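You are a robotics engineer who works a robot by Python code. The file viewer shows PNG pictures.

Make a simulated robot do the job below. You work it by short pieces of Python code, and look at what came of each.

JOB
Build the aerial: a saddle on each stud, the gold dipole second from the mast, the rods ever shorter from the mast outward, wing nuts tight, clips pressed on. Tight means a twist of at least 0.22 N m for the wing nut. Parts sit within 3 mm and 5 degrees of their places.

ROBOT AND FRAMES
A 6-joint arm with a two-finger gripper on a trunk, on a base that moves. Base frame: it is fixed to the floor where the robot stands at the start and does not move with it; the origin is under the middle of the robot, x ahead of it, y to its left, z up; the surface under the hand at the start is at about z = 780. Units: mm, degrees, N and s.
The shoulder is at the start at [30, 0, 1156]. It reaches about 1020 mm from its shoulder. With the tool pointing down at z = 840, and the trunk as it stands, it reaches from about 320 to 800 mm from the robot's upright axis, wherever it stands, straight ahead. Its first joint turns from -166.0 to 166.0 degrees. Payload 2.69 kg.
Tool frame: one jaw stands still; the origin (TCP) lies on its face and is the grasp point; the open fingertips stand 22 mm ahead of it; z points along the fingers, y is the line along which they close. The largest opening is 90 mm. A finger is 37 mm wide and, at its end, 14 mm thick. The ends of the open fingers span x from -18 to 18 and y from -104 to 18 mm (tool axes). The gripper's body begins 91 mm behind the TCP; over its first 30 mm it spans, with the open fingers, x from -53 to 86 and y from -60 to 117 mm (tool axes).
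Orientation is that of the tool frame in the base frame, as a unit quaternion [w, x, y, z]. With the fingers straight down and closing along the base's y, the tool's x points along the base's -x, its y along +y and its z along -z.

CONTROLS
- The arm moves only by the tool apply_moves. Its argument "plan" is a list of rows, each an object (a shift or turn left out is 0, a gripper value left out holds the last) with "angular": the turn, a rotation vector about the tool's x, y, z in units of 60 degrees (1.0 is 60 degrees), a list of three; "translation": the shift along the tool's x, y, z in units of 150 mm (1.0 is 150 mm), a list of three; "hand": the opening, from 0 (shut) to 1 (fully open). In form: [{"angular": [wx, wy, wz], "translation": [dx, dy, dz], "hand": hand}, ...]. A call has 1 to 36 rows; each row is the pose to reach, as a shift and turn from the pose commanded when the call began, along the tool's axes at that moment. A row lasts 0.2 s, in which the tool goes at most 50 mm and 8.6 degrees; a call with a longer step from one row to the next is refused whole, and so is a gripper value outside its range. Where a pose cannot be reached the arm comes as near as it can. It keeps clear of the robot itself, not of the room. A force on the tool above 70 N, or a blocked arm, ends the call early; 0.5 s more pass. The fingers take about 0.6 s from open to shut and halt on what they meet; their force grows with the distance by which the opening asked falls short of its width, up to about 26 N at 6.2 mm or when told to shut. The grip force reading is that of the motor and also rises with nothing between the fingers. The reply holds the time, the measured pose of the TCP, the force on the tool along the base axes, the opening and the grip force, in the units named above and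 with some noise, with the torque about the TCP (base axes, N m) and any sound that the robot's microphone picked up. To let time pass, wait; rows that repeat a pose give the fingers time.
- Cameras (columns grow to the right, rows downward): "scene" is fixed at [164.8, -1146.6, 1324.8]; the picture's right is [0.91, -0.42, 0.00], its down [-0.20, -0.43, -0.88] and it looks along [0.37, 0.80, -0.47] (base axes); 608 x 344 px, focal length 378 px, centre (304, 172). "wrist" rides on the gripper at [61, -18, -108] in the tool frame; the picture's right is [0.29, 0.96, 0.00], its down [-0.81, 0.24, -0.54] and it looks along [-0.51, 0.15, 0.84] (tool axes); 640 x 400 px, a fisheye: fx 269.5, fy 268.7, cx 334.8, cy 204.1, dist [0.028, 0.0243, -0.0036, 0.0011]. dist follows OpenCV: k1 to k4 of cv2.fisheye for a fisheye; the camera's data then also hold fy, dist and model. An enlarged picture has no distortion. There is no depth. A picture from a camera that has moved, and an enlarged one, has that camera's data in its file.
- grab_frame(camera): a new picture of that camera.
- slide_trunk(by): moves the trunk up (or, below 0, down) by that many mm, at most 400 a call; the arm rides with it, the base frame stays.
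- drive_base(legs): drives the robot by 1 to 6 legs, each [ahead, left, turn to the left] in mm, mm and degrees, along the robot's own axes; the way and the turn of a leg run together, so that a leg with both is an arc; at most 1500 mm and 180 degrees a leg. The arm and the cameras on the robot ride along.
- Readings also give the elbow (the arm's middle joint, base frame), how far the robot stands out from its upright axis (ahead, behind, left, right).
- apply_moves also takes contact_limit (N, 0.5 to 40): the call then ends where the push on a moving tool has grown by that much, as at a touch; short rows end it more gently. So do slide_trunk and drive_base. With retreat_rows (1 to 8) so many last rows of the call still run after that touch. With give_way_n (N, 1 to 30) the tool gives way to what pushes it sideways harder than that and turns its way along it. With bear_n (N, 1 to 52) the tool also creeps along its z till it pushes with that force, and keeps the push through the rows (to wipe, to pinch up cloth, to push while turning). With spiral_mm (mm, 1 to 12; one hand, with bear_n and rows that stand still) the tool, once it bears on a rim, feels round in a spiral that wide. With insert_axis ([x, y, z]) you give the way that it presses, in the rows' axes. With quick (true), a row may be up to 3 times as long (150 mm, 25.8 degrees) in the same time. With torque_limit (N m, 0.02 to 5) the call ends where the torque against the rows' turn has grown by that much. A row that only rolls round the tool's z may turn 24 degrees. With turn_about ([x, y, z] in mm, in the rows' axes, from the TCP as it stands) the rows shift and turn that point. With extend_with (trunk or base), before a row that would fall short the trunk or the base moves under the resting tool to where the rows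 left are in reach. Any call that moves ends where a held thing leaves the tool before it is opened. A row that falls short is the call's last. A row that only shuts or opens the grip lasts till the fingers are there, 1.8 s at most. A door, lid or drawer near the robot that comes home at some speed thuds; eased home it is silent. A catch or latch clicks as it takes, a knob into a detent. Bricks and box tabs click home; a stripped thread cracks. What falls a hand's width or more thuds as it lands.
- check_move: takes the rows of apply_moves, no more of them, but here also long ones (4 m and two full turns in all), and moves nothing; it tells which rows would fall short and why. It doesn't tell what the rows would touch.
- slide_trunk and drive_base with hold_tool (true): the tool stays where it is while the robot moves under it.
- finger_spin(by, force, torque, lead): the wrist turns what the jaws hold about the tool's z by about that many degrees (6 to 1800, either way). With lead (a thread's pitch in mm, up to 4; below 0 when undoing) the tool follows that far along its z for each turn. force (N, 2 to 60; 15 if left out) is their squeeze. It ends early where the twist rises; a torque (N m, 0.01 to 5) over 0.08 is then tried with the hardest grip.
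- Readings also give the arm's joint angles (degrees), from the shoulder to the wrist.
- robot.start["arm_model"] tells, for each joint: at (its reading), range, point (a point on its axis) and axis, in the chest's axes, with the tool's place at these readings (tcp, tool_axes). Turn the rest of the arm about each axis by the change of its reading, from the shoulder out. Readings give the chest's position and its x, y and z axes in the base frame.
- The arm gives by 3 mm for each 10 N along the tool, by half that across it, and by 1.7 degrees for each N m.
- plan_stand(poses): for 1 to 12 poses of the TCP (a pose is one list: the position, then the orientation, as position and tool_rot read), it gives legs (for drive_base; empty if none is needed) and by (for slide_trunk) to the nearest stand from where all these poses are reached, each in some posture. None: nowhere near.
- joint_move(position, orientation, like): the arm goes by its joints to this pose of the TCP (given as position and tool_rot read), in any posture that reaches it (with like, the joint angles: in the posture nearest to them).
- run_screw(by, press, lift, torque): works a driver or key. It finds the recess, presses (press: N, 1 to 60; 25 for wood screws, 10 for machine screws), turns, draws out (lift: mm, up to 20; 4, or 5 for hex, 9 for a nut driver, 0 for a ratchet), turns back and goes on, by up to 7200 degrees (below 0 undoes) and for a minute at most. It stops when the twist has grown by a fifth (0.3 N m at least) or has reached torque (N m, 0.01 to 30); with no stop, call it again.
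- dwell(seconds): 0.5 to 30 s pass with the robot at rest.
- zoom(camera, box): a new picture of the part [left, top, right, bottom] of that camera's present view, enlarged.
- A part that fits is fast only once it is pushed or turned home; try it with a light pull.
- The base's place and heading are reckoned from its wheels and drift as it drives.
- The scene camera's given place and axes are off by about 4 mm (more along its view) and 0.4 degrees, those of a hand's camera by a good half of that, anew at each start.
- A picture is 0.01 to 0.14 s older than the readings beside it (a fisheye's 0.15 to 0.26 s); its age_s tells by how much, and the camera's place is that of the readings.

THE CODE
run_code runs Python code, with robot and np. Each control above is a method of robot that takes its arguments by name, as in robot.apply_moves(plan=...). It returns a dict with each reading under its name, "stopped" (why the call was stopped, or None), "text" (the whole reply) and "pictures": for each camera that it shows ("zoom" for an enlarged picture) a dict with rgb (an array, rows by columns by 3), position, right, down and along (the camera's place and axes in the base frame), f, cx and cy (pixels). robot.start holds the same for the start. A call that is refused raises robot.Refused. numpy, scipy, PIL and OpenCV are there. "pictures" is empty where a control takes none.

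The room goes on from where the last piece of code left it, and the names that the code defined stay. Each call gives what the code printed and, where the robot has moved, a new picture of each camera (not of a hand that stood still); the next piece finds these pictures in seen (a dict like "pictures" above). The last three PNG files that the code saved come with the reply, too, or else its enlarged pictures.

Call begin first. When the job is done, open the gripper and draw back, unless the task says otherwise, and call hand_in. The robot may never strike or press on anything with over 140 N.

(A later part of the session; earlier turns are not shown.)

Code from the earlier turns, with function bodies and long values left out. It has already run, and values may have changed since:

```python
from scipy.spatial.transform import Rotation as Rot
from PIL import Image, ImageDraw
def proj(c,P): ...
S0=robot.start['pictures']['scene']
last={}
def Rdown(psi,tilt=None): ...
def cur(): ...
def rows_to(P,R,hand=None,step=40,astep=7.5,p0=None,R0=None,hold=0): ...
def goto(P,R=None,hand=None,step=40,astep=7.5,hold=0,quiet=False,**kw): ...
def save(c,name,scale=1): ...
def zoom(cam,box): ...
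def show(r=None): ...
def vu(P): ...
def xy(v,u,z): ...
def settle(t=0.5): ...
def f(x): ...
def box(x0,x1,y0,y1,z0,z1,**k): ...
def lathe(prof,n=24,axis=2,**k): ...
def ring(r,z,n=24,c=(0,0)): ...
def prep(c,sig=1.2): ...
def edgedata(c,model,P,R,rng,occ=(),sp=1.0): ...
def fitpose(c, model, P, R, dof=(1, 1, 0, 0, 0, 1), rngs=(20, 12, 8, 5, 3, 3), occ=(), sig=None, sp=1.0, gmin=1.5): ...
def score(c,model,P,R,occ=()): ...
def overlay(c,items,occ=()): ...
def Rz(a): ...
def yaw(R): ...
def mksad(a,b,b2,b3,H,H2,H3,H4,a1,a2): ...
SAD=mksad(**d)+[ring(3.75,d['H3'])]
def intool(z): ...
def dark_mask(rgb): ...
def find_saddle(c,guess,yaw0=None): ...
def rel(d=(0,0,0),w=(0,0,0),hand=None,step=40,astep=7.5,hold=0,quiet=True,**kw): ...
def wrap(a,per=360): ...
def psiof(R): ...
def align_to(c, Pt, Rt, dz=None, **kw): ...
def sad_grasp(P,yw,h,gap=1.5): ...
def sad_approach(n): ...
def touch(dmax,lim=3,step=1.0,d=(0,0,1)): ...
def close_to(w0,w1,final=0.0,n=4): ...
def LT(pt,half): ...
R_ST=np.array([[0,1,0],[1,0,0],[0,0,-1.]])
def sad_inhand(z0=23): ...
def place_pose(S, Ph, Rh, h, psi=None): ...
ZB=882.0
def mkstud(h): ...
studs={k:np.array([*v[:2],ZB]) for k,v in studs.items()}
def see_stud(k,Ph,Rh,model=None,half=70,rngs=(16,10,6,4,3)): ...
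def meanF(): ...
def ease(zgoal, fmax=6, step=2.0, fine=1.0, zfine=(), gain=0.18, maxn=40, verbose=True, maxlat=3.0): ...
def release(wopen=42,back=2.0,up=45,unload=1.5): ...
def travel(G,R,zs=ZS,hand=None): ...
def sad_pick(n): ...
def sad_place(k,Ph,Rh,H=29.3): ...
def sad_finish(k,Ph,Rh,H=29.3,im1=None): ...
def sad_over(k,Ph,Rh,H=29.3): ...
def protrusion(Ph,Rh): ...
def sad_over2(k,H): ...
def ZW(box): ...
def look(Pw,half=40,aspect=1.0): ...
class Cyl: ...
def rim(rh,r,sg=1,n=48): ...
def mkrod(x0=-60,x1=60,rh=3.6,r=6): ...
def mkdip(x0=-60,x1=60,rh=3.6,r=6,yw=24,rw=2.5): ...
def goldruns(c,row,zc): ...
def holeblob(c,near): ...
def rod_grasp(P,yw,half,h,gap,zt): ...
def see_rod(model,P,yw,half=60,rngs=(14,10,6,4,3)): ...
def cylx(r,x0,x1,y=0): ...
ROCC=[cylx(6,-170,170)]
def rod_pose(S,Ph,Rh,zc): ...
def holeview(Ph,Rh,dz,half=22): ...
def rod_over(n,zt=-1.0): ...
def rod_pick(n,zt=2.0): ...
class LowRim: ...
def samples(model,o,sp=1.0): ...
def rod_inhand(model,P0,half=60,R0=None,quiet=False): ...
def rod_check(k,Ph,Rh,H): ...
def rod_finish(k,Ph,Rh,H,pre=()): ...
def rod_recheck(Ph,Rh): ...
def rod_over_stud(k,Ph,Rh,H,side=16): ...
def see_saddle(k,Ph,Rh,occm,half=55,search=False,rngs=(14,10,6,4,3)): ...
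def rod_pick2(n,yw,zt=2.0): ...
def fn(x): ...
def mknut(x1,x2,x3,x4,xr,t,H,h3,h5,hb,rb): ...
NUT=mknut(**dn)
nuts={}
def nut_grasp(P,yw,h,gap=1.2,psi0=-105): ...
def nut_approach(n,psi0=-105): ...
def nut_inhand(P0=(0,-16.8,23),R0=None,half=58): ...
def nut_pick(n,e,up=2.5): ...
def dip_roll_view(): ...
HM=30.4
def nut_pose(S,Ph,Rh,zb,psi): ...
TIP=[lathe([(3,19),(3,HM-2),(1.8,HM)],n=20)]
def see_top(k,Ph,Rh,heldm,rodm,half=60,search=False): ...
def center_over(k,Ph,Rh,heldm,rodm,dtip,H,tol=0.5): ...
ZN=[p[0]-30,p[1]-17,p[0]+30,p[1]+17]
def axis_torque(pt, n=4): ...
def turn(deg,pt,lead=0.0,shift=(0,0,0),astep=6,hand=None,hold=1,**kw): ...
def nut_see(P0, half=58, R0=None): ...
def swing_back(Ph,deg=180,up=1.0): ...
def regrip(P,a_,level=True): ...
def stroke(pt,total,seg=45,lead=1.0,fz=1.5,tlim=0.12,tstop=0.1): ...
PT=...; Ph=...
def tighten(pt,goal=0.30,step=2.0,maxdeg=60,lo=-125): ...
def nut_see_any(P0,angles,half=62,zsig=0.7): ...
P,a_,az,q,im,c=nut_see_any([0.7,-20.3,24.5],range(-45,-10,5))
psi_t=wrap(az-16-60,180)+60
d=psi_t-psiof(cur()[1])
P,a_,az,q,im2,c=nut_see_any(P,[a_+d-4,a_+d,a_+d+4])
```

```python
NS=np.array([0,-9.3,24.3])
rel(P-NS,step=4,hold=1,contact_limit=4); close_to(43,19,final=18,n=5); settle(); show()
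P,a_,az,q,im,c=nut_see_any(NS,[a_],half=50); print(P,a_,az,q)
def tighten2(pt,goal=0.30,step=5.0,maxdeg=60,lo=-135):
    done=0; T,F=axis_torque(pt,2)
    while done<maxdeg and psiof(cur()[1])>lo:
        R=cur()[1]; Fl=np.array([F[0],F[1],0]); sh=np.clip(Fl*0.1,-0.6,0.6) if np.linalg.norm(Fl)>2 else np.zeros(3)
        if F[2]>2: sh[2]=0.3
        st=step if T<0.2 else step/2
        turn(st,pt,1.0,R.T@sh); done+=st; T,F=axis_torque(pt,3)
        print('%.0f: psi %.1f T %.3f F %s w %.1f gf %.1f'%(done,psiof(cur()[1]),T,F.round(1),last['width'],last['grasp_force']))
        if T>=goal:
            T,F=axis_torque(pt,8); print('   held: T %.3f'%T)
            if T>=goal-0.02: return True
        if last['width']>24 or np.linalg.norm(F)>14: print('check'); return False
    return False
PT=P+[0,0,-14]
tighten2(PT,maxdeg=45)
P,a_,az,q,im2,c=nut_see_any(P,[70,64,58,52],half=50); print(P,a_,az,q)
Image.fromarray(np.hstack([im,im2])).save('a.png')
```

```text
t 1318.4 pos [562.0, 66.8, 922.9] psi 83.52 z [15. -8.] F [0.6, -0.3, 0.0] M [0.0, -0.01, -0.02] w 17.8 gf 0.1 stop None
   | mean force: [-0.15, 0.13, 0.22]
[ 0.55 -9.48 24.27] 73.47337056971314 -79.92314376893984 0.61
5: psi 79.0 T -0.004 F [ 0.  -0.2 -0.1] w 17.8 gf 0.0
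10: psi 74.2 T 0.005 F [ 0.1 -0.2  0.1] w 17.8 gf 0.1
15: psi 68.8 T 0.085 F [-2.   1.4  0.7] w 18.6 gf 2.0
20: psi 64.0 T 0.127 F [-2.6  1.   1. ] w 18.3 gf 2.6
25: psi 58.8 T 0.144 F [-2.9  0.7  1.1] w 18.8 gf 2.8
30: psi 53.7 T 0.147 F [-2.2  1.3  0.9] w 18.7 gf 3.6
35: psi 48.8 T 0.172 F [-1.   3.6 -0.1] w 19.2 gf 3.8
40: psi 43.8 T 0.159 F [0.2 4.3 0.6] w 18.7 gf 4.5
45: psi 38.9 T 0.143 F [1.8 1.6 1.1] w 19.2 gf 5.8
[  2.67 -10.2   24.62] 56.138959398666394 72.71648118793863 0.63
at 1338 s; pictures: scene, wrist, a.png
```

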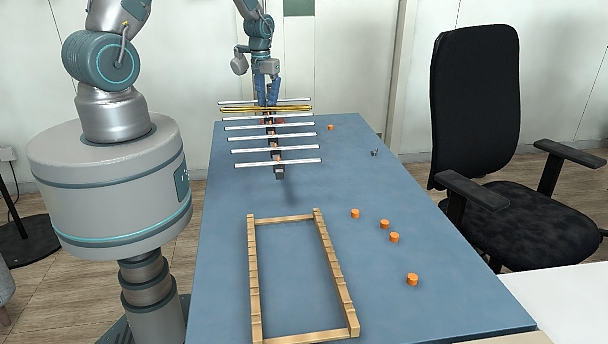

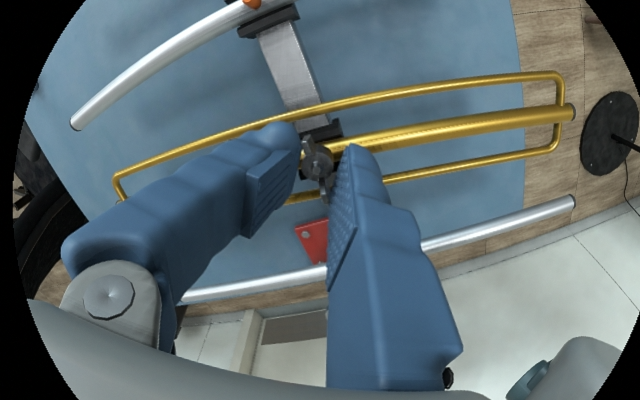

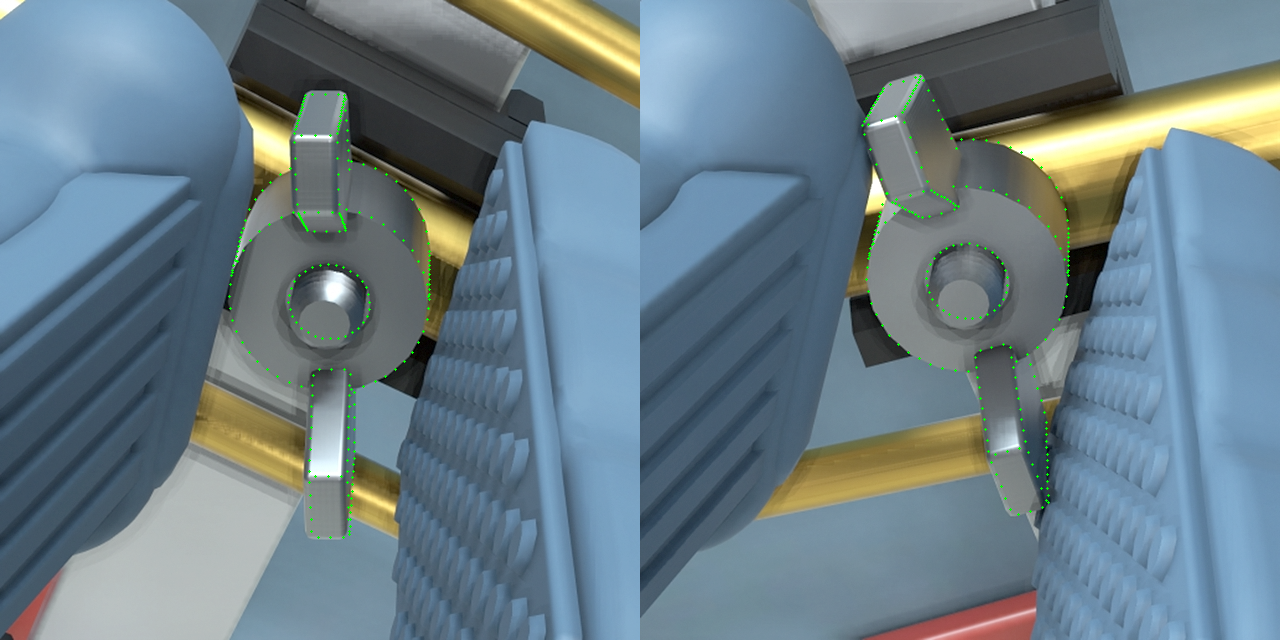

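```python
def tighten3(P,a_,goal=0.30,step=6.0,maxdeg=120,lo=-135,wcmd=18):
    done=0; T,F=axis_torque(P+[0,0,-14],2); i=0; ex=P[0]-0.3
    while done<maxdeg and psiof(cur()[1])>lo:
        R=cur()[1]; Ft=R.T@F; pt=P+[0,0,-14]
        sh=np.array([np.clip(ex*0.5,-0.8,0.8),np.clip(Ft[1]*0.1,-0.6,0.6) if abs(Ft[1])>1.5 else 0,-0.3 if F[2]>2 else 0])
        st=step if T<0.22 else step/2
        turn(st,pt,1.0,sh); done+=st; T,F=axis_torque(pt,4)
        Pn,an,az,q,im,c=nut_see_any(P,[a_],half=50,zsig=0.4)
        if q>0.45: P,a_=Pn,an; ex=P[0]-0.3
        else: ex=0
        print('psi %.1f T %.3f Ft %s w %.1f gf %.1f nut %s az %.1f q %.2f'%(psiof(cur()[1]),T,(cur()[1].T@F).round(1),last['width'],last['grasp_force'],P.round(1),az,q))
        if T>=goal:
            T,F=axis_torque(P+[0,0,-14],10); print('   held: T %.3f'%T)
            if T>=goal-0.015: return True,P,a_,im
        if last['width']>25 or np.linalg.norm(F)>14: print('check'); return False,P,a_,im
    return False,P,a_,im
ok,P,a_,im=tighten3(P,a_,maxdeg=110); print(ok); Image.fromarray(im).save('a.png'); save(zoom('scene',ZN),'b.png',1.5)
```

```text
psi 33.2 T 0.157 Ft [-6.3  0.5  0. ] w 19.2 gf 5.9 nut [  2.5 -10.1  25.1] az 66.4 q 0.60
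psi 27.3 T 0.191 Ft [-7.   0.4  0. ] w 19.3 gf 5.9 nut [  2.2 -10.1  25. ] az 60.8 q 0.61
psi 21.3 T 0.199 Ft [-7.5  3.5 -0.1] w 19.6 gf 6.8 nut [  1.5 -10.   24.9] az 54.9 q 0.67
psi 14.9 T 0.205 Ft [-7.5  2.5  0.1] w 20.0 gf 7.6 nut [  0.7 -10.1  24.9] az 48.9 q 0.64
psi 9.3 T 0.285 Ft [-6.   2.6 -0.1] w 20.1 gf 9.7 nut [-0.3 -9.8 24.7] az 42.7 q 0.61
psi 6.2 T 0.223 Ft [-3.4  3.6  0. ] w 20.1 gf 9.4 nut [-0.5 -9.8 24.8] az 39.2 q 0.64
psi 3.3 T 0.276 Ft [-2.8  3.2 -0. ] w 19.9 gf 10.3 nut [ -0.6 -10.   24.8] az 36.6 q 0.61
psi -0.0 T 0.194 Ft [-2.1 -0.4  0.1] w 20.4 gf 11.0 nut [ -0.7 -10.1  24.5] az 34.1 q 0.64
psi -6.1 T 0.275 Ft [ 3.7 -0.1 -1.2] w 20.6 gf 11.9 nut [ -0.7 -10.4  24.3] az 29.4 q 0.62
psi -8.8 T 0.275 Ft [ 2.9  0.7 -0. ] w 20.1 gf 10.7 nut [  0.1 -10.1  24.3] az 25.9 q 0.62
psi -11.7 T 0.280 Ft [ 0.7  0.2 -1.4] w 19.8 gf 10.0 nut [  0.7 -10.   24.7] az 22.3 q 0.61
psi -14.7 T 0.228 Ft [-3.1 -0.7 -1.2] w 19.8 gf 10.6 nut [  1.2 -10.2  24.6] az 19.8 q 0.57
psi -17.5 T 0.278 Ft [-4.9 -0.7 -0.7] w 20.1 gf 11.7 nut [  0.9 -10.3  24.4] az 17.5 q 0.60
psi -20.6 T 0.301 Ft [-2.3  2.5 -0.7] w 20.5 gf 11.5 nut [  0.9 -10.2  24.3] az 14.3 q 0.63
   held: T 0.222
psi -23.9 T 0.205 Ft [-4.   1.9 -0.5] w 20.2 gf 9.1 nut [  0.9 -10.   24.5] az 10.3 q 0.66
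psi -29.9 T 0.311 Ft [-3.8  2.4 -0.6] w 20.6 gf 12.7 nut [  0.7 -10.3  24.3] az 5.4 q 0.60
   held: T 0.228
psi -32.6 T 0.259 Ft [-3.9  3.3 -0.6] w 20.0 gf 9.4 nut [  0.9 -10.1  24.3] az 1.5 q 0.61
psi -35.9 T 0.268 Ft [-3.9  3.8 -0.5] w 20.5 gf 10.4 nut [  0.8 -10.2  24.1] az -0.8 q 0.62
psi -38.8 T 0.297 Ft [-6.4  4.  -0. ] w 20.9 gf 11.2 nut [  0.4 -10.3  24.2] az -3.6 q 0.58
psi -41.6 T 0.285 Ft [-6.1  3.8 -0.2] w 20.9 gf 10.9 nut [ -0.3 -10.2  24.3] az -5.6 q 0.62
psi -44.9 T 0.260 Ft [-3.   3.7 -0.4] w 21.0 gf 13.0 nut [ -1.1 -10.5  24.6] az -7.7 q 0.57
psi -47.4 T 0.515 Ft [ 0.7  4.5 -0.9] w 22.4 gf 15.1 nut [ -1.9 -11.   25.3] az -7.7 q 0.63
   held: T 0.470
True
at 1413 s; pictures: scene, wrist, a.png, b.png
```

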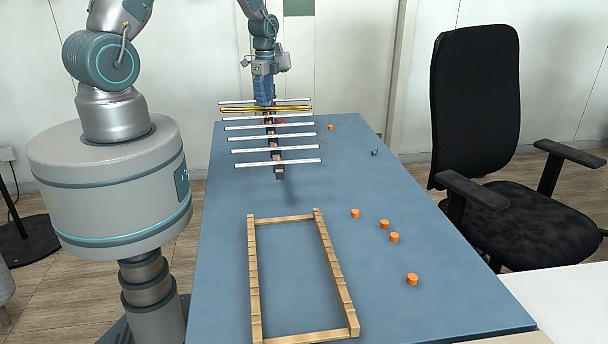

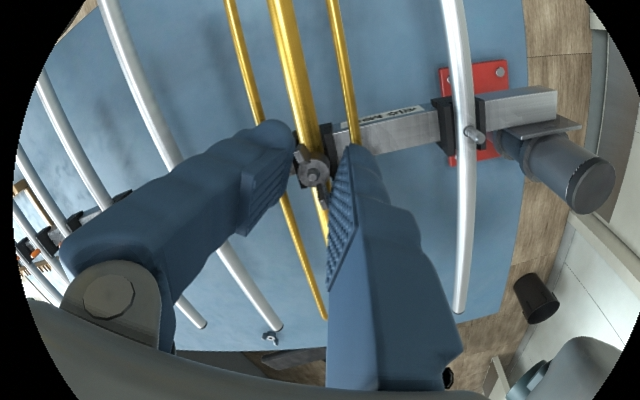

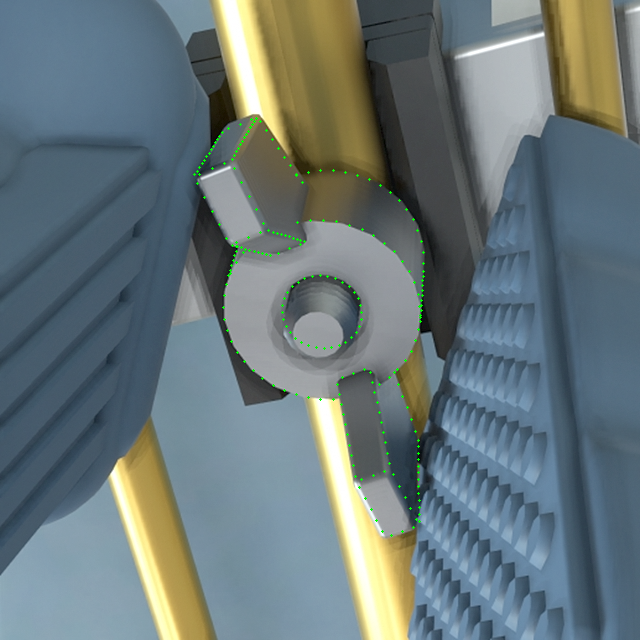

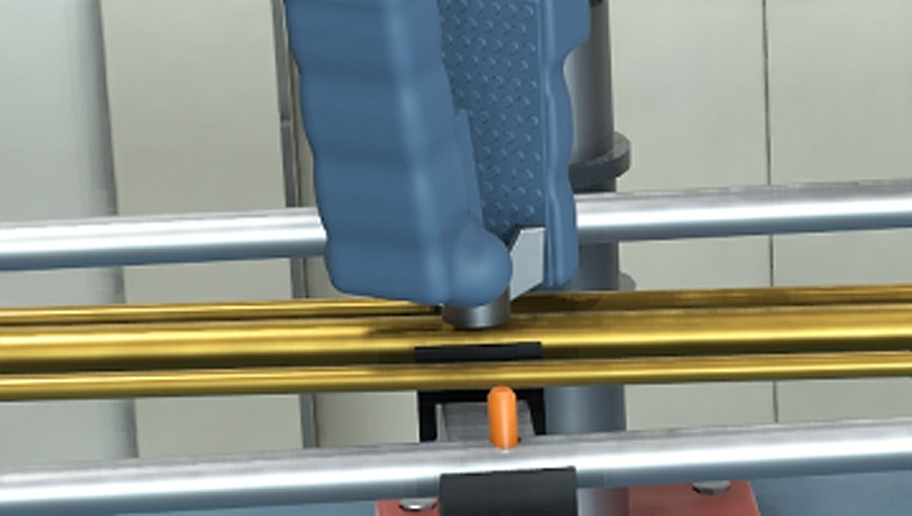

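```python
KNOWN=('clock','position','tool_rot','force:','moment','width','grasp_force','joint angles','elbow','joints allow','trunk travel','robot x','stands out','chest ','mean force','stopped in row')
events=[]
def upd(r):
    global last
    last=r
    for l in r['text'].split('\n'):
        if l.strip() and not l.startswith(KNOWN): events.append((r.get('clock'),l)); print('   !!',r.get('clock'),l)
    return r
def nut_leave(P):
    turn(-14,P+[0,0,-14],astep=4); T,F=axis_torque(P+[0,0,-14],2); print('unloaded T %.2f'%T,F)
    rel(hand=30/90,hold=2); rel([0,3,0],hold=1); rel([0,0,-25],step=5,contact_limit=5); settle()
    return nut_see_any(P+[0,-3,25],range(50,80,5),half=45,zsig=1.0)
P2,a2,az,q,im,c=nut_leave(P); print(P2,az,q,vu(c['Pt']+c['Rt']@P2)); Image.fromarray(im).save('a.png')
goto(cur()[0]*[1,1,0]+[0,0,1000],quiet=True); save(zoom('scene',ZN),'b.png',1.5)
```

```text
| ['stopped in row 5: the held thing left the tool; the commanded pose is now the measured one']
unloaded T 0.01 [-0.33 -1.27 -0.5 ]
[ -1.53 -12.4   49.82] -8.047102777442149 0.61 [531.21 217.86 897.75]
at 1421 s; pictures: scene, wrist, a.png, b.png
```

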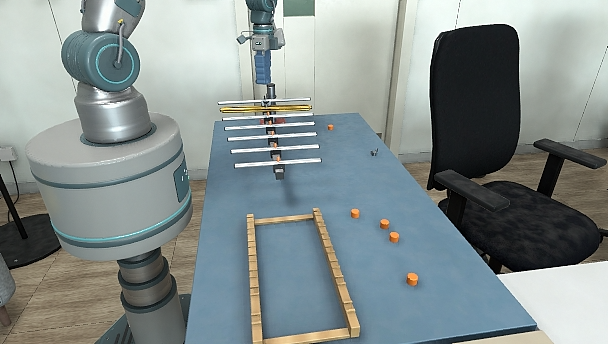

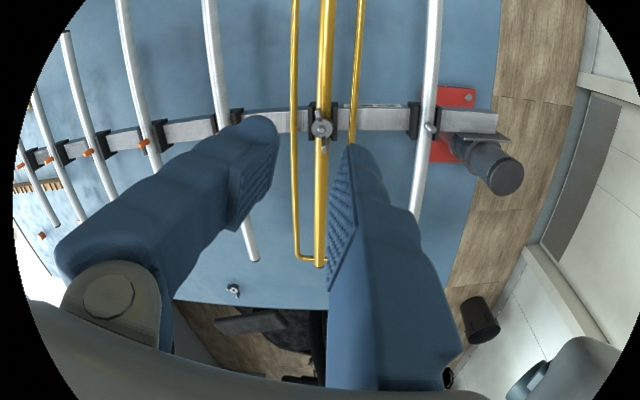

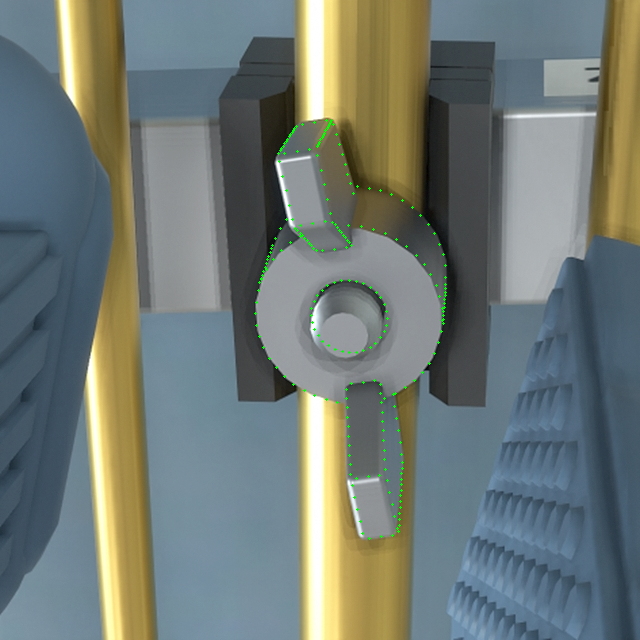

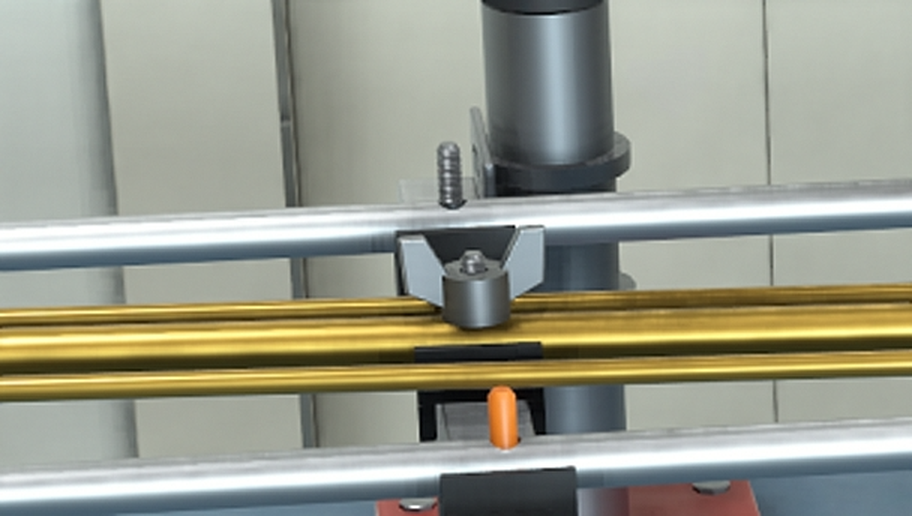

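```python
P,yw=nuts[2]; G,R=nut_grasp(P,yw,30,psi0=105); print(robot.check_move(plan=rows_to(G,R))['text'])
travel(xy(700,120,1000),Rdown(40),zs=1000,hand=44/90); travel(G,R,zs=1000)
c2,P,yw,e=nut_approach(2,psi0=105)
Ph,Rh,im=nut_pick(2,e); Image.fromarray(im).save('a.png')
w=np.degrees(Rot.from_matrix(Rh@R_ST.T).as_rotvec()); assert np.hypot(w[0],w[1])<3
G,R=nut_pose(studs[1],Ph,Rh,ZB+HM+30,60); travel(G,R,zs=1005); goto(G,R,quiet=True,step=12); settle(); show(); print(last['joint angles'])
Ph,Rh,im=nut_inhand(Ph)
c,S,Rs,inf,occ=see_top(1,Ph,Rh,NUT,ROCC,search=True); print('saddle',vu(S),vu(studs[1]),inf['n'],inf['inl'])
St,_,inf2=fitpose(c,TIP,S,np.eye(3),dof=(1,1,0,0,0,0),occ=occ[:1],sp=0.4,rngs=(10,8,5,3)); print('tip',vu(St),inf2['n'],inf2['inl'])
Image.fromarray(np.hstack([im,overlay(c,[(SAD,S-[0,0,10.18],Rs),(TIP,St,np.eye(3))],occ[:2])])).save('a.png')
```

```text
every row is in reach
seen [ 839.02 -216.94  780.6 ] 15.72 0.78
seen [ 839.17 -217.45  780.6 ] 15.8 0.75 in tool [ -1.02 -17.1   32.73] dpsi 0.08
touch [823.9, -219.7, 801.9] True
down [ -0.12 -17.56  23.36] 0.75
w 31.9 25.2
in hand [ -0.98 -16.44  23.33] rot [ 0.02 -0.09  1.02] inl 0.81
t 1445.9 pos [575.0, 151.8, 966.6] psi 60.93 z [ 0. -4.] F [0.5, 0.4, 0.2] M [-0.03, 0.0, -0.03] w 31.9 gf 25.5 stop None
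   | mean force: [-0.06, -0.2, -0.06]
[-50.3, 36.2, 0.0, 99.3, -0.3, 44.5, -26.1]
in hand [ -0.66 -16.44  22.87] rot [0.16 0.93 1.21] inl 0.71
saddle [531.32 301.94 882.  ] [530.7  302.66 882.  ] 350 0.83
tip [530.59 301.15 882.  ] 111 0.51
at 1446 s; pictures: scene, wrist, a.png
```

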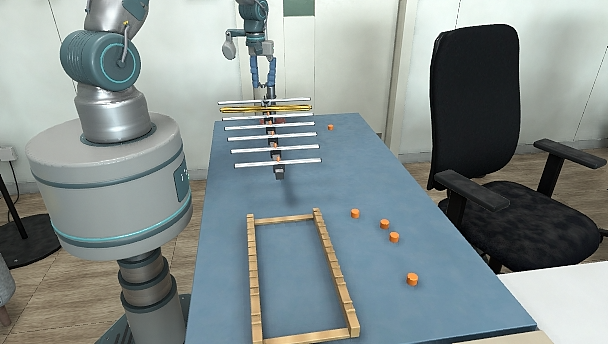

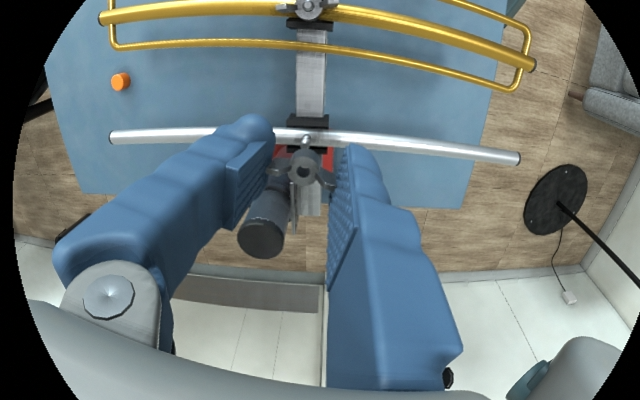

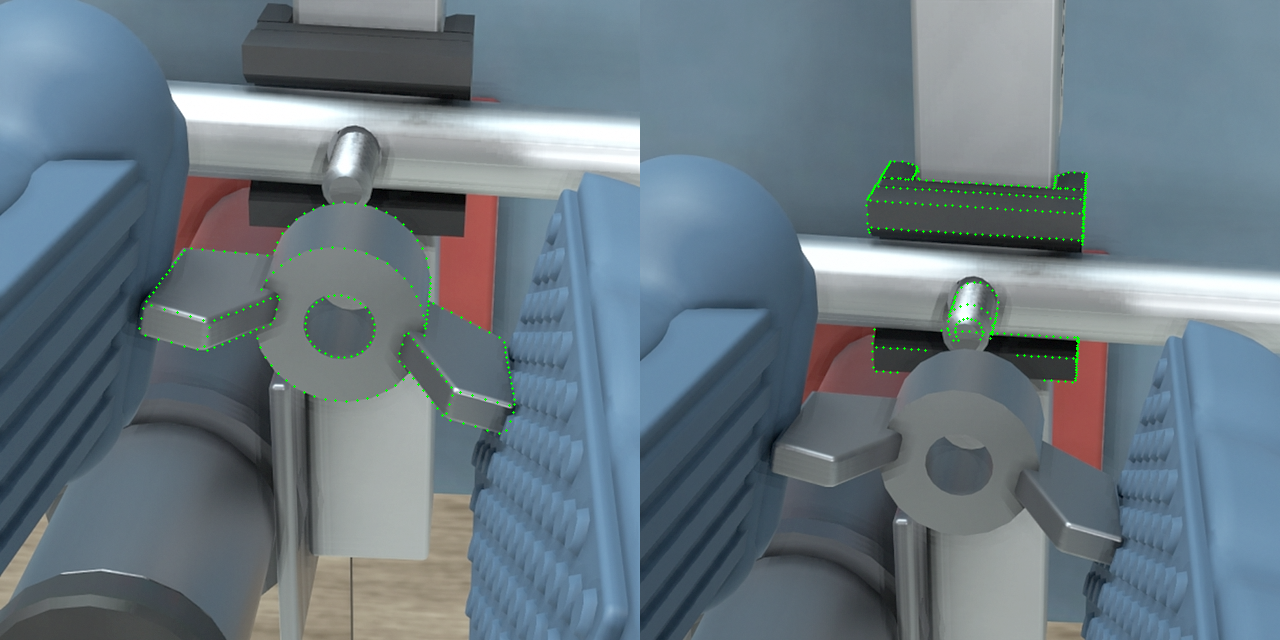

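```python
dtip=xy(0,0.3,0); studs[1]=S
G,R=nut_pose(S+dtip,Ph,Rh,ZB+HM+4,60); align_to(c,G,R,step=8); settle()
c,S,Rs,occ,m=center_over(1,Ph,Rh,NUT,ROCC,dtip,HM); assert m<1.0
ztip=ZB+HM+Ph[2]
z,fx,fy,fz=ease(ztip-15,step=1,fmax=2.5); print('went in',ztip-z)
p=proj(S0,studs[1]+[0,0,30])[0]; ZN1=[p[0]-30,p[1]-17,p[0]+30,p[1]+17]
imA=LT([0,-17,14],45)['rgb']; zA=zoom('scene',ZN1)['rgb']
if 8.5<ztip-z<13.5:
    PT=Ph+Rh@[0,0,10]; ok=stroke(PT,wrap(psiof(cur()[1])+120-180)+180,seg=30,fz=2.0); nst=1
Image.fromarray(np.hstack([imA,LT([0,-17,14],45)['rgb']])).save('a.png'); Image.fromarray(np.hstack([zA,zoom('scene',ZN1)['rgb']])).save('b.png')
```

```text
err tool [-0.39 -0.05] gap 4.3 253 0.82
939.4:(-0.0,0.1,-0.5) 938.9:(-0.1,-0.1,-0.4) 936.9:(0.0,0.2,-0.1) 937.4:(0.1,-0.2,-0.1) 935.5:(-0.0,0.1,-0.2) 934.2:(0.1,-0.1,-0.1) 934.2:(0.5,0.2,-0.2) 933.1:(0.4,0.0,0.2) 932.0:(-0.3,0.3,-0.0) 930.4:(-0.7,1.4,0.3) 930.2:(0.1,-0.1,-0.2) 930.7:(-0.3,-0.2,-0.2) 928.1:(-0.3,-0.2,-0.1) 926.7:(-0.1,-0.1,-0.3) 924.3:(0.2,1.1,-0.0) 924.9:(-0.3,2.1,-0.2) 924.9:(-0.1,0.1,1.3) 924.9:(-0.1,-0.4,3.5) lat [-0.66  0.52  0.01]
went in 10.374272823336923
psi 31 z 911.7 F(-1.8,0.9,4.1) T 0.03 | psi 1 z 911.7 F(-0.9,1.4,4.1) T 0.01 | psi -29 z 910.2 F(-1.6,-2.3,2.4) T -0.01 | psi -59 z 911.7 F(-1.5,4.7,-1.4) T 0.03 | psi -89 z 911.4 F(2.0,-0.6,1.6) T -0.02 | psi -119 z 910.7 F(2.1,-2.6,1.3) T -0.00 | psi -120 z 910.7 F(2.4,0.7,0.9) T 0.02 w 31.9
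at 1483 s; pictures: scene, wrist, a.png, b.png
```

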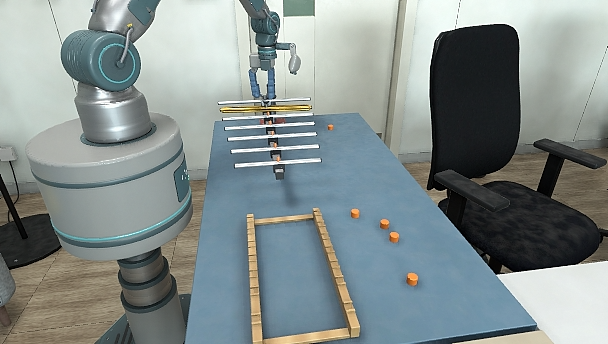

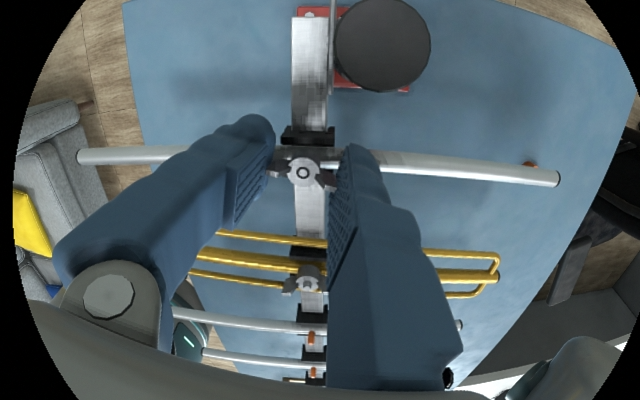

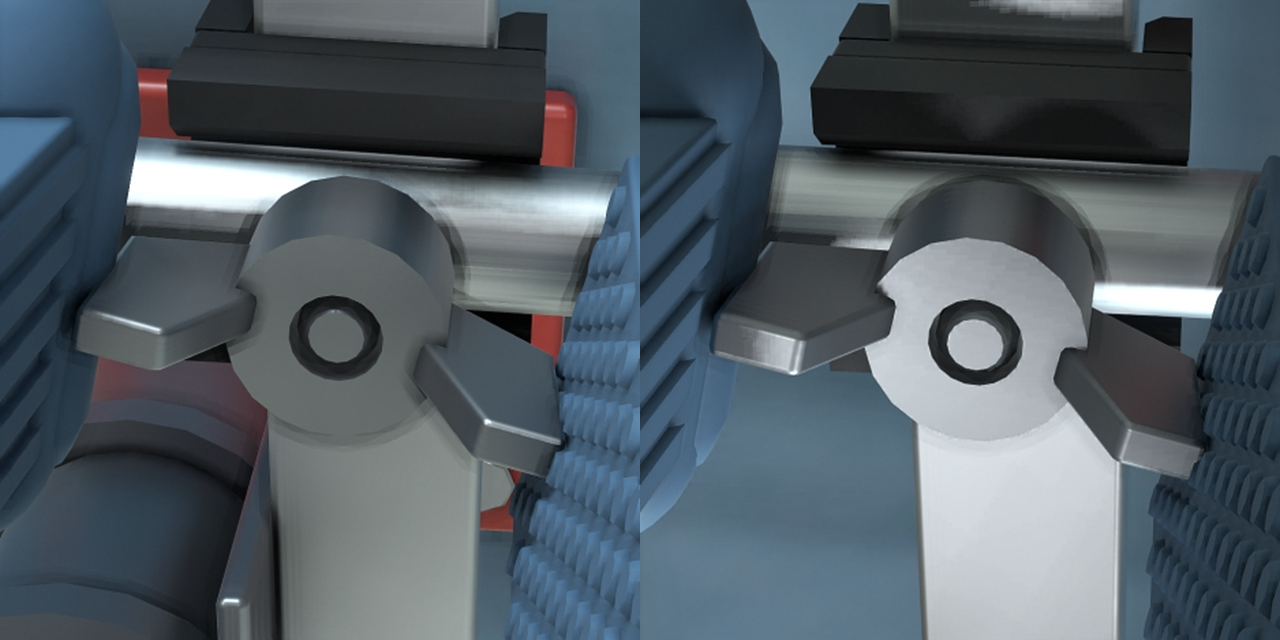

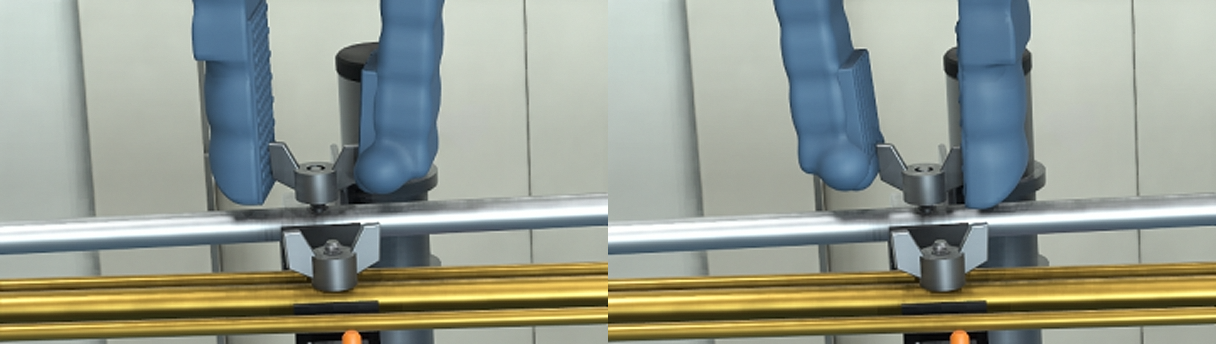

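```python
def swing_back(Ph,deg=180,up=1.0):
    rel(hand=42/90,hold=3); rel([0,3.0,-up],hold=1)
    Pn=Ph+[0,-3.0,up]; pt=Pn+[0,0,-10]
    r=turn(-deg/2,pt,astep=7.5,hold=0,contact_limit=5); assert not r['stopped']
    r=turn(-deg/2,pt,astep=7.5,contact_limit=5); assert not r['stopped']
    settle(); return Pn
up=1.5
while nst<8:
    Pn=swing_back(Ph,up=up); up=0.3; P,a_,q,im=nut_see(Pn); print('back',P,round(a_,1),q); assert q>0.45
    Ph=regrip(P,a_); PT=Ph+[0,0,-10]
    ok=stroke(PT,wrap(psiof(cur()[1])+120-180)+180,seg=36.2,tstop=0.085); nst+=1
    if not ok: break
print('strokes',nst); save(LT([0,-17,14],45),'a.png'); save(zoom('scene',ZN1),'b.png',1.5)
```

```text
back [  0.13 -19.11  23.05] 0.0 0.74
regrip [  0.43 -16.44  24.58] 0.1 0.7 w 32.3 F [ 0.83 -0.77  0.17]
psi 24 z 911.0 F(3.0,2.8,1.1) T 0.03 | psi -13 z 910.4 F(1.8,0.1,1.6) T -0.01 | psi -49 z 911.7 F(0.1,-1.0,-0.2) T 0.00 | psi -85 z 910.7 F(1.1,-1.9,0.3) T -0.02 | psi -120 z 910.4 F(1.6,2.6,1.1) T 0.03 w 31.9
back [  0.04 -19.3   23.08] -0.1 0.77
regrip [  0.66 -16.46  24.53] -0.3 0.69 w 32.4 F [ 2.21  0.85 -0.19]
psi 24 z 910.8 F(-0.0,-0.1,0.3) T 0.02 | psi -13 z 911.0 F(-1.6,0.9,1.4) T 0.01 | psi -49 z 909.7 F(-2.2,0.6,0.1) T -0.05 | psi -85 z 910.6 F(-1.8,0.8,0.1) T -0.02 | psi -120 z 910.3 F(-0.8,-0.5,-0.1) T 0.01 w 31.9
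back [  0.72 -20.63  23.9 ] -0.4 0.69
regrip [  0.21 -16.35  24.5 ] 0.1 0.7 w 32.3 F [ 0.4  -0.87 -0.11]
psi 25 z 910.4 F(-0.9,2.4,-0.1) T -0.00 | psi -12 z 910.7 F(1.5,1.2,1.4) T -0.03 | psi -48 z 909.3 F(-1.4,0.2,1.8) T -0.02 | psi -85 z 909.7 F(0.0,0.2,0.2) T -0.00 | psi -120 z 909.4 F(-2.9,1.0,0.0) T 0.02 w 32.1
back [ -0.42 -19.31  24.1 ] -0.8 0.73
regrip [  0.6  -16.52  25.03] 0.2 0.77 w 31.8 F [ 1.21 -1.68 -0.05]
psi 24 z 909.7 F(-3.2,-0.9,-0.0) T 0.01 | psi -12 z 910.1 F(-2.2,2.5,1.2) T 0.02 | psi -48 z 908.7 F(0.9,-3.0,1.9) T -0.02 | psi -84 z 907.7 F(-2.6,0.5,0.0) T -0.00 | psi -120 z 908.8 F(1.4,-1.9,1.7) T 0.03 w 31.8
back [  0.74 -19.28  24.75] -0.3 0.71
regrip [  0.55 -16.38  24.99] 0.2 0.73 w 31.8 F [ 1.92 -2.04  1.31]
psi 24 z 907.3 F(-1.7,2.8,1.9) T 0.03 | psi -12 z 908.2 F(1.1,1.6,1.6) T -0.01 | psi -48 z 908.0 F(0.6,-0.8,0.1) T -0.01 | psi -85 z 908.2 F(2.0,0.1,0.0) T -0.02 | psi -120 z 907.7 F(-0.3,-0.7,-0.0) T -0.01 w 31.8
back [  0.47 -18.39  24.18] -0.2 0.71
regrip [  0.73 -16.5   24.73] 0.1 0.74 w 32.0 F [ 1.03 -1.53 -0.19]
psi 24 z 908.6 F(2.9,-2.5,1.3) T 0.00 | psi -12 z 907.1 F(1.9,-1.9,-0.1) T -0.03 | psi -48 z 906.7 F(1.1,2.4,1.6) T 0.01 | psi -85 z 906.1 F(-2.5,-0.3,1.8) T 0.03 | psi -120 z 906.8 F(1.0,1.3,1.0) T 0.01 w 32.0
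back [  0.24 -19.42  23.46] -0.6 0.71
regrip [  0.54 -16.38  24.94] 0.4 0.66 w 32.0 F [-1.91 -0.29  0.12]
   | ['stopped in row 7: the torque grew by the amount asked; the commanded pose is now the measured one']
psi 24 z 908.0 F(-1.5,-0.7,1.6) T 0.02 | psi -12 z 907.0 F(2.5,-0.1,1.8) T 0.05 | psi -48 z 907.3 F(0.9,0.4,-0.3) T -0.01 | psi -78 z 906.4 F(0.8,-1.8,1.3) T -0.04 w 32.0
strokes 8
at 1685 s; pictures: scene, wrist, a.png, b.png
```

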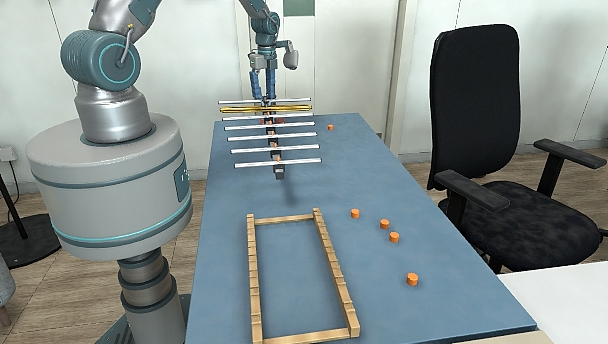

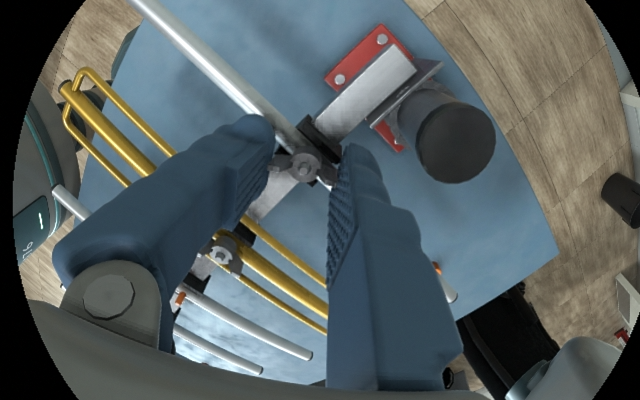

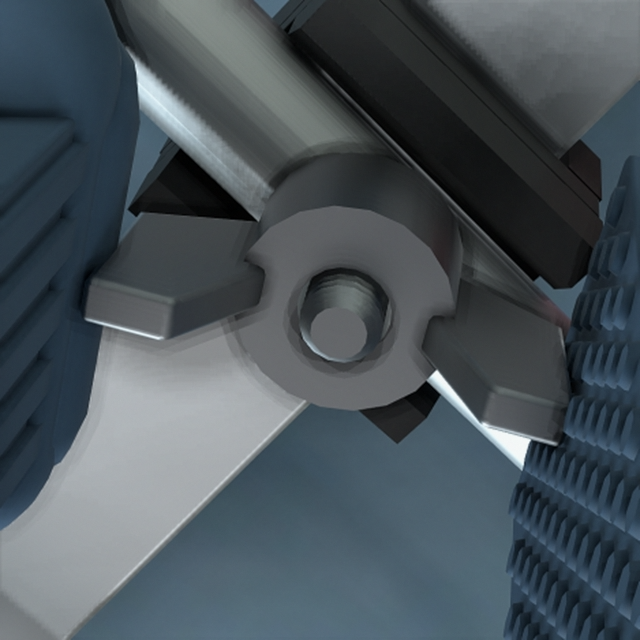

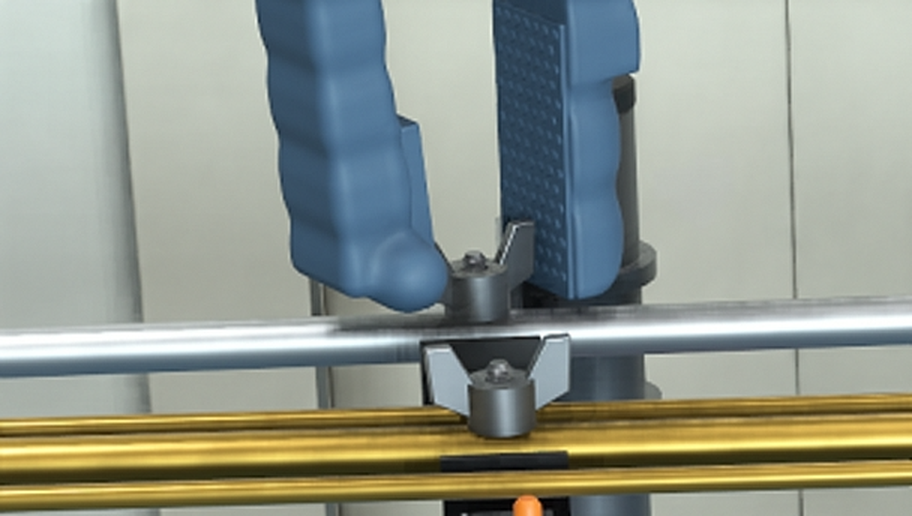

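```python
def to_spanner(P,angles,psi_mid=0):
    P,a_,az,q,im,c=nut_see_any(P,angles); print('nut',P,round(a_,1),round(az,1),q); assert q>0.5
    psi_t=wrap(az-16-psi_mid,180)+psi_mid; d=wrap(psi_t-psiof(cur()[1])-90)+90; print('target psi',psi_t,'turn back',d)
    Pw=np.array([0.5,-20.0,24.5]); rel(P-Pw,hold=1,step=4,contact_limit=5); P=Pw
    for part in(0.5,0.5):
        r=turn(-d*part,P+[0,0,-10],astep=7.5,contact_limit=5); assert not r['stopped']
    settle()
    P,a_,az,q,im2,c=nut_see_any(P,[70,74,78]); print('nut',P,round(a_,1),round(az,1),q); assert q>0.5
    R=cur()[1]; dR=R.T@Rdown(psiof(R))
    rel(P-dR@NS,np.degrees(Rot.from_matrix(dR).as_rotvec()),step=4,hold=1,contact_limit=4); close_to(42,19,final=18,n=5); settle()
    P,a_,az,q,im,c=nut_see_any(NS,[a_],half=50); print('slot',P,round(a_,1),round(az,1),q,meanF()); assert q>0.5
    return P,a_
def tighten3(P,a_,goal=0.36,step=8.0,maxdeg=200,lo=-133):
    done=0; T,F=axis_torque(P+[0,0,-14],2); ex=P[0]-0.3
    while done<maxdeg and psiof(cur()[1])>lo:
        R=cur()[1]; Ft=R.T@F; pt=P+[0,0,-14]
        sh=np.array([np.clip(ex*0.35,-0.6,0.6) if abs(Ft[0])<5 else 0,np.clip(Ft[1]*0.1,-0.6,0.6) if abs(Ft[1])>1.5 else 0,-0.3 if F[2]>2 else 0])
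        st=step if T<0.18 else 3.0
        turn(st,pt,1.0,sh); done+=st; T,F=axis_torque(pt,4)
        Pn,an,az,q,im,c=nut_see_any(P,[a_,a_-5],half=50,zsig=0.4)
        if q>0.45: P,a_=Pn,an; ex=P[0]-0.3
        else: ex=0
        print('psi %.0f T %.2f Ft %s w %.1f gf %.0f nut %s az %.1f q %.2f'%(psiof(cur()[1]),T,(cur()[1].T@F).round(0),last['width'],last['grasp_force'],P.round(1),az,q))
        if T>=goal:
            T,F=axis_torque(P+[0,0,-14],10); print('   held: T %.3f'%T)
            if T>=goal-0.04: return True,P,a_,im
        if last['width']>25 or np.linalg.norm(F)>14: print('check'); return False,P,a_,im
    return False,P,a_,im
rel(hand=42/90,hold=3); rel([0,3.0,0],hold=1); settle()
P,a_=to_spanner(Ph+[0,-3,0],[-8,-4,0],psi_mid=0)
ok,P,a_,im=tighten3(P,a_); print(ok); Image.fromarray(im).save('a.png'); save(zoom('scene',ZN1),'b.png',1.5)
```

```text
nut [  0.32 -18.52  25.35] -0.2 12.5 0.74
target psi -3.4852178368669087 turn back 74.17308145503625
nut [  0.97 -20.61  24.14] 73.7 12.9 0.73
slot [ 0.39 -8.24 23.06] 73.7 13.0 0.65 [ 0.   -0.15  0.14]
psi -11 T -0.02 Ft [ 0. -0.  0.] w 18.4 gf 0 nut [ 0.5 -9.  23. ] az 12.8 q 0.69
psi -19 T -0.00 Ft [ 0. -0. -0.] w 18.0 gf 0 nut [ 0.5 -9.  23. ] az 4.1 q 0.44
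psi -27 T 0.01 Ft [ 0. -0. -0.] w 18.0 gf 0 nut [ 0.6 -8.4 23.3] az -5.7 q 0.61
psi -35 T 0.04 Ft [-0.  3. -1.] w 18.0 gf 0 nut [ 0.2 -9.1 24.4] az -7.9 q 0.59
psi -43 T 0.04 Ft [ 0.  3. -1.] w 18.0 gf 1 nut [ 0.2 -9.3 24.2] az -14.1 q 0.57
psi -51 T 0.06 Ft [ 1.  2. -1.] w 18.1 gf 1 nut [ 0.9 -9.4 24. ] az -21.3 q 0.67
psi -59 T 0.07 Ft [-2.  3. -1.] w 18.4 gf 1 nut [ 0.8 -9.5 24. ] az -29.0 q 0.63
psi -67 T 0.06 Ft [-1.  4. -1.] w 18.5 gf 1 nut [ 0.9 -9.5 23.6] az -37.3 q 0.60
psi -75 T 0.09 Ft [-2.  3. -1.] w 18.3 gf 2 nut [ 0.6 -9.5 23.6] az -45.2 q 0.64
psi -83 T 0.08 Ft [-2.  1. -1.] w 18.7 gf 3 nut [ 0.2 -9.7 23.4] az -52.3 q 0.65
psi -91 T 0.10 Ft [-1.  2. -0.] w 18.8 gf 3 nut [ 0.  -9.7 23.4] az -60.5 q 0.63
psi -99 T 0.12 Ft [-2.  1.  0.] w 19.4 gf 4 nut [ 0.1 -9.9 23.1] az -67.5 q 0.66
psi -107 T 0.14 Ft [1. 0. 0.] w 18.6 gf 4 nut [ 0.1 -9.5 23.8] az -77.6 q 0.63
psi -115 T 0.13 Ft [-2.  1. -1.] w 18.7 gf 5 nut [ 0.4 -9.7 24. ] az -84.8 q 0.67
psi -123 T 0.16 Ft [-3.  1. -0.] w 18.9 gf 5 nut [ 0.5 -9.8 24.3] az 87.6 q 0.67
psi -131 T 0.14 Ft [-3.  1. -0.] w 18.7 gf 6 nut [ 0.4 -9.8 24.2] az 79.9 q 0.67
psi -139 T 0.16 Ft [-3.  2.  0.] w 19.5 gf 6 nut [ 0.8 -9.9 24. ] az 72.2 q 0.64
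False
at 1746 s; pictures: scene, wrist, a.png, b.png
```

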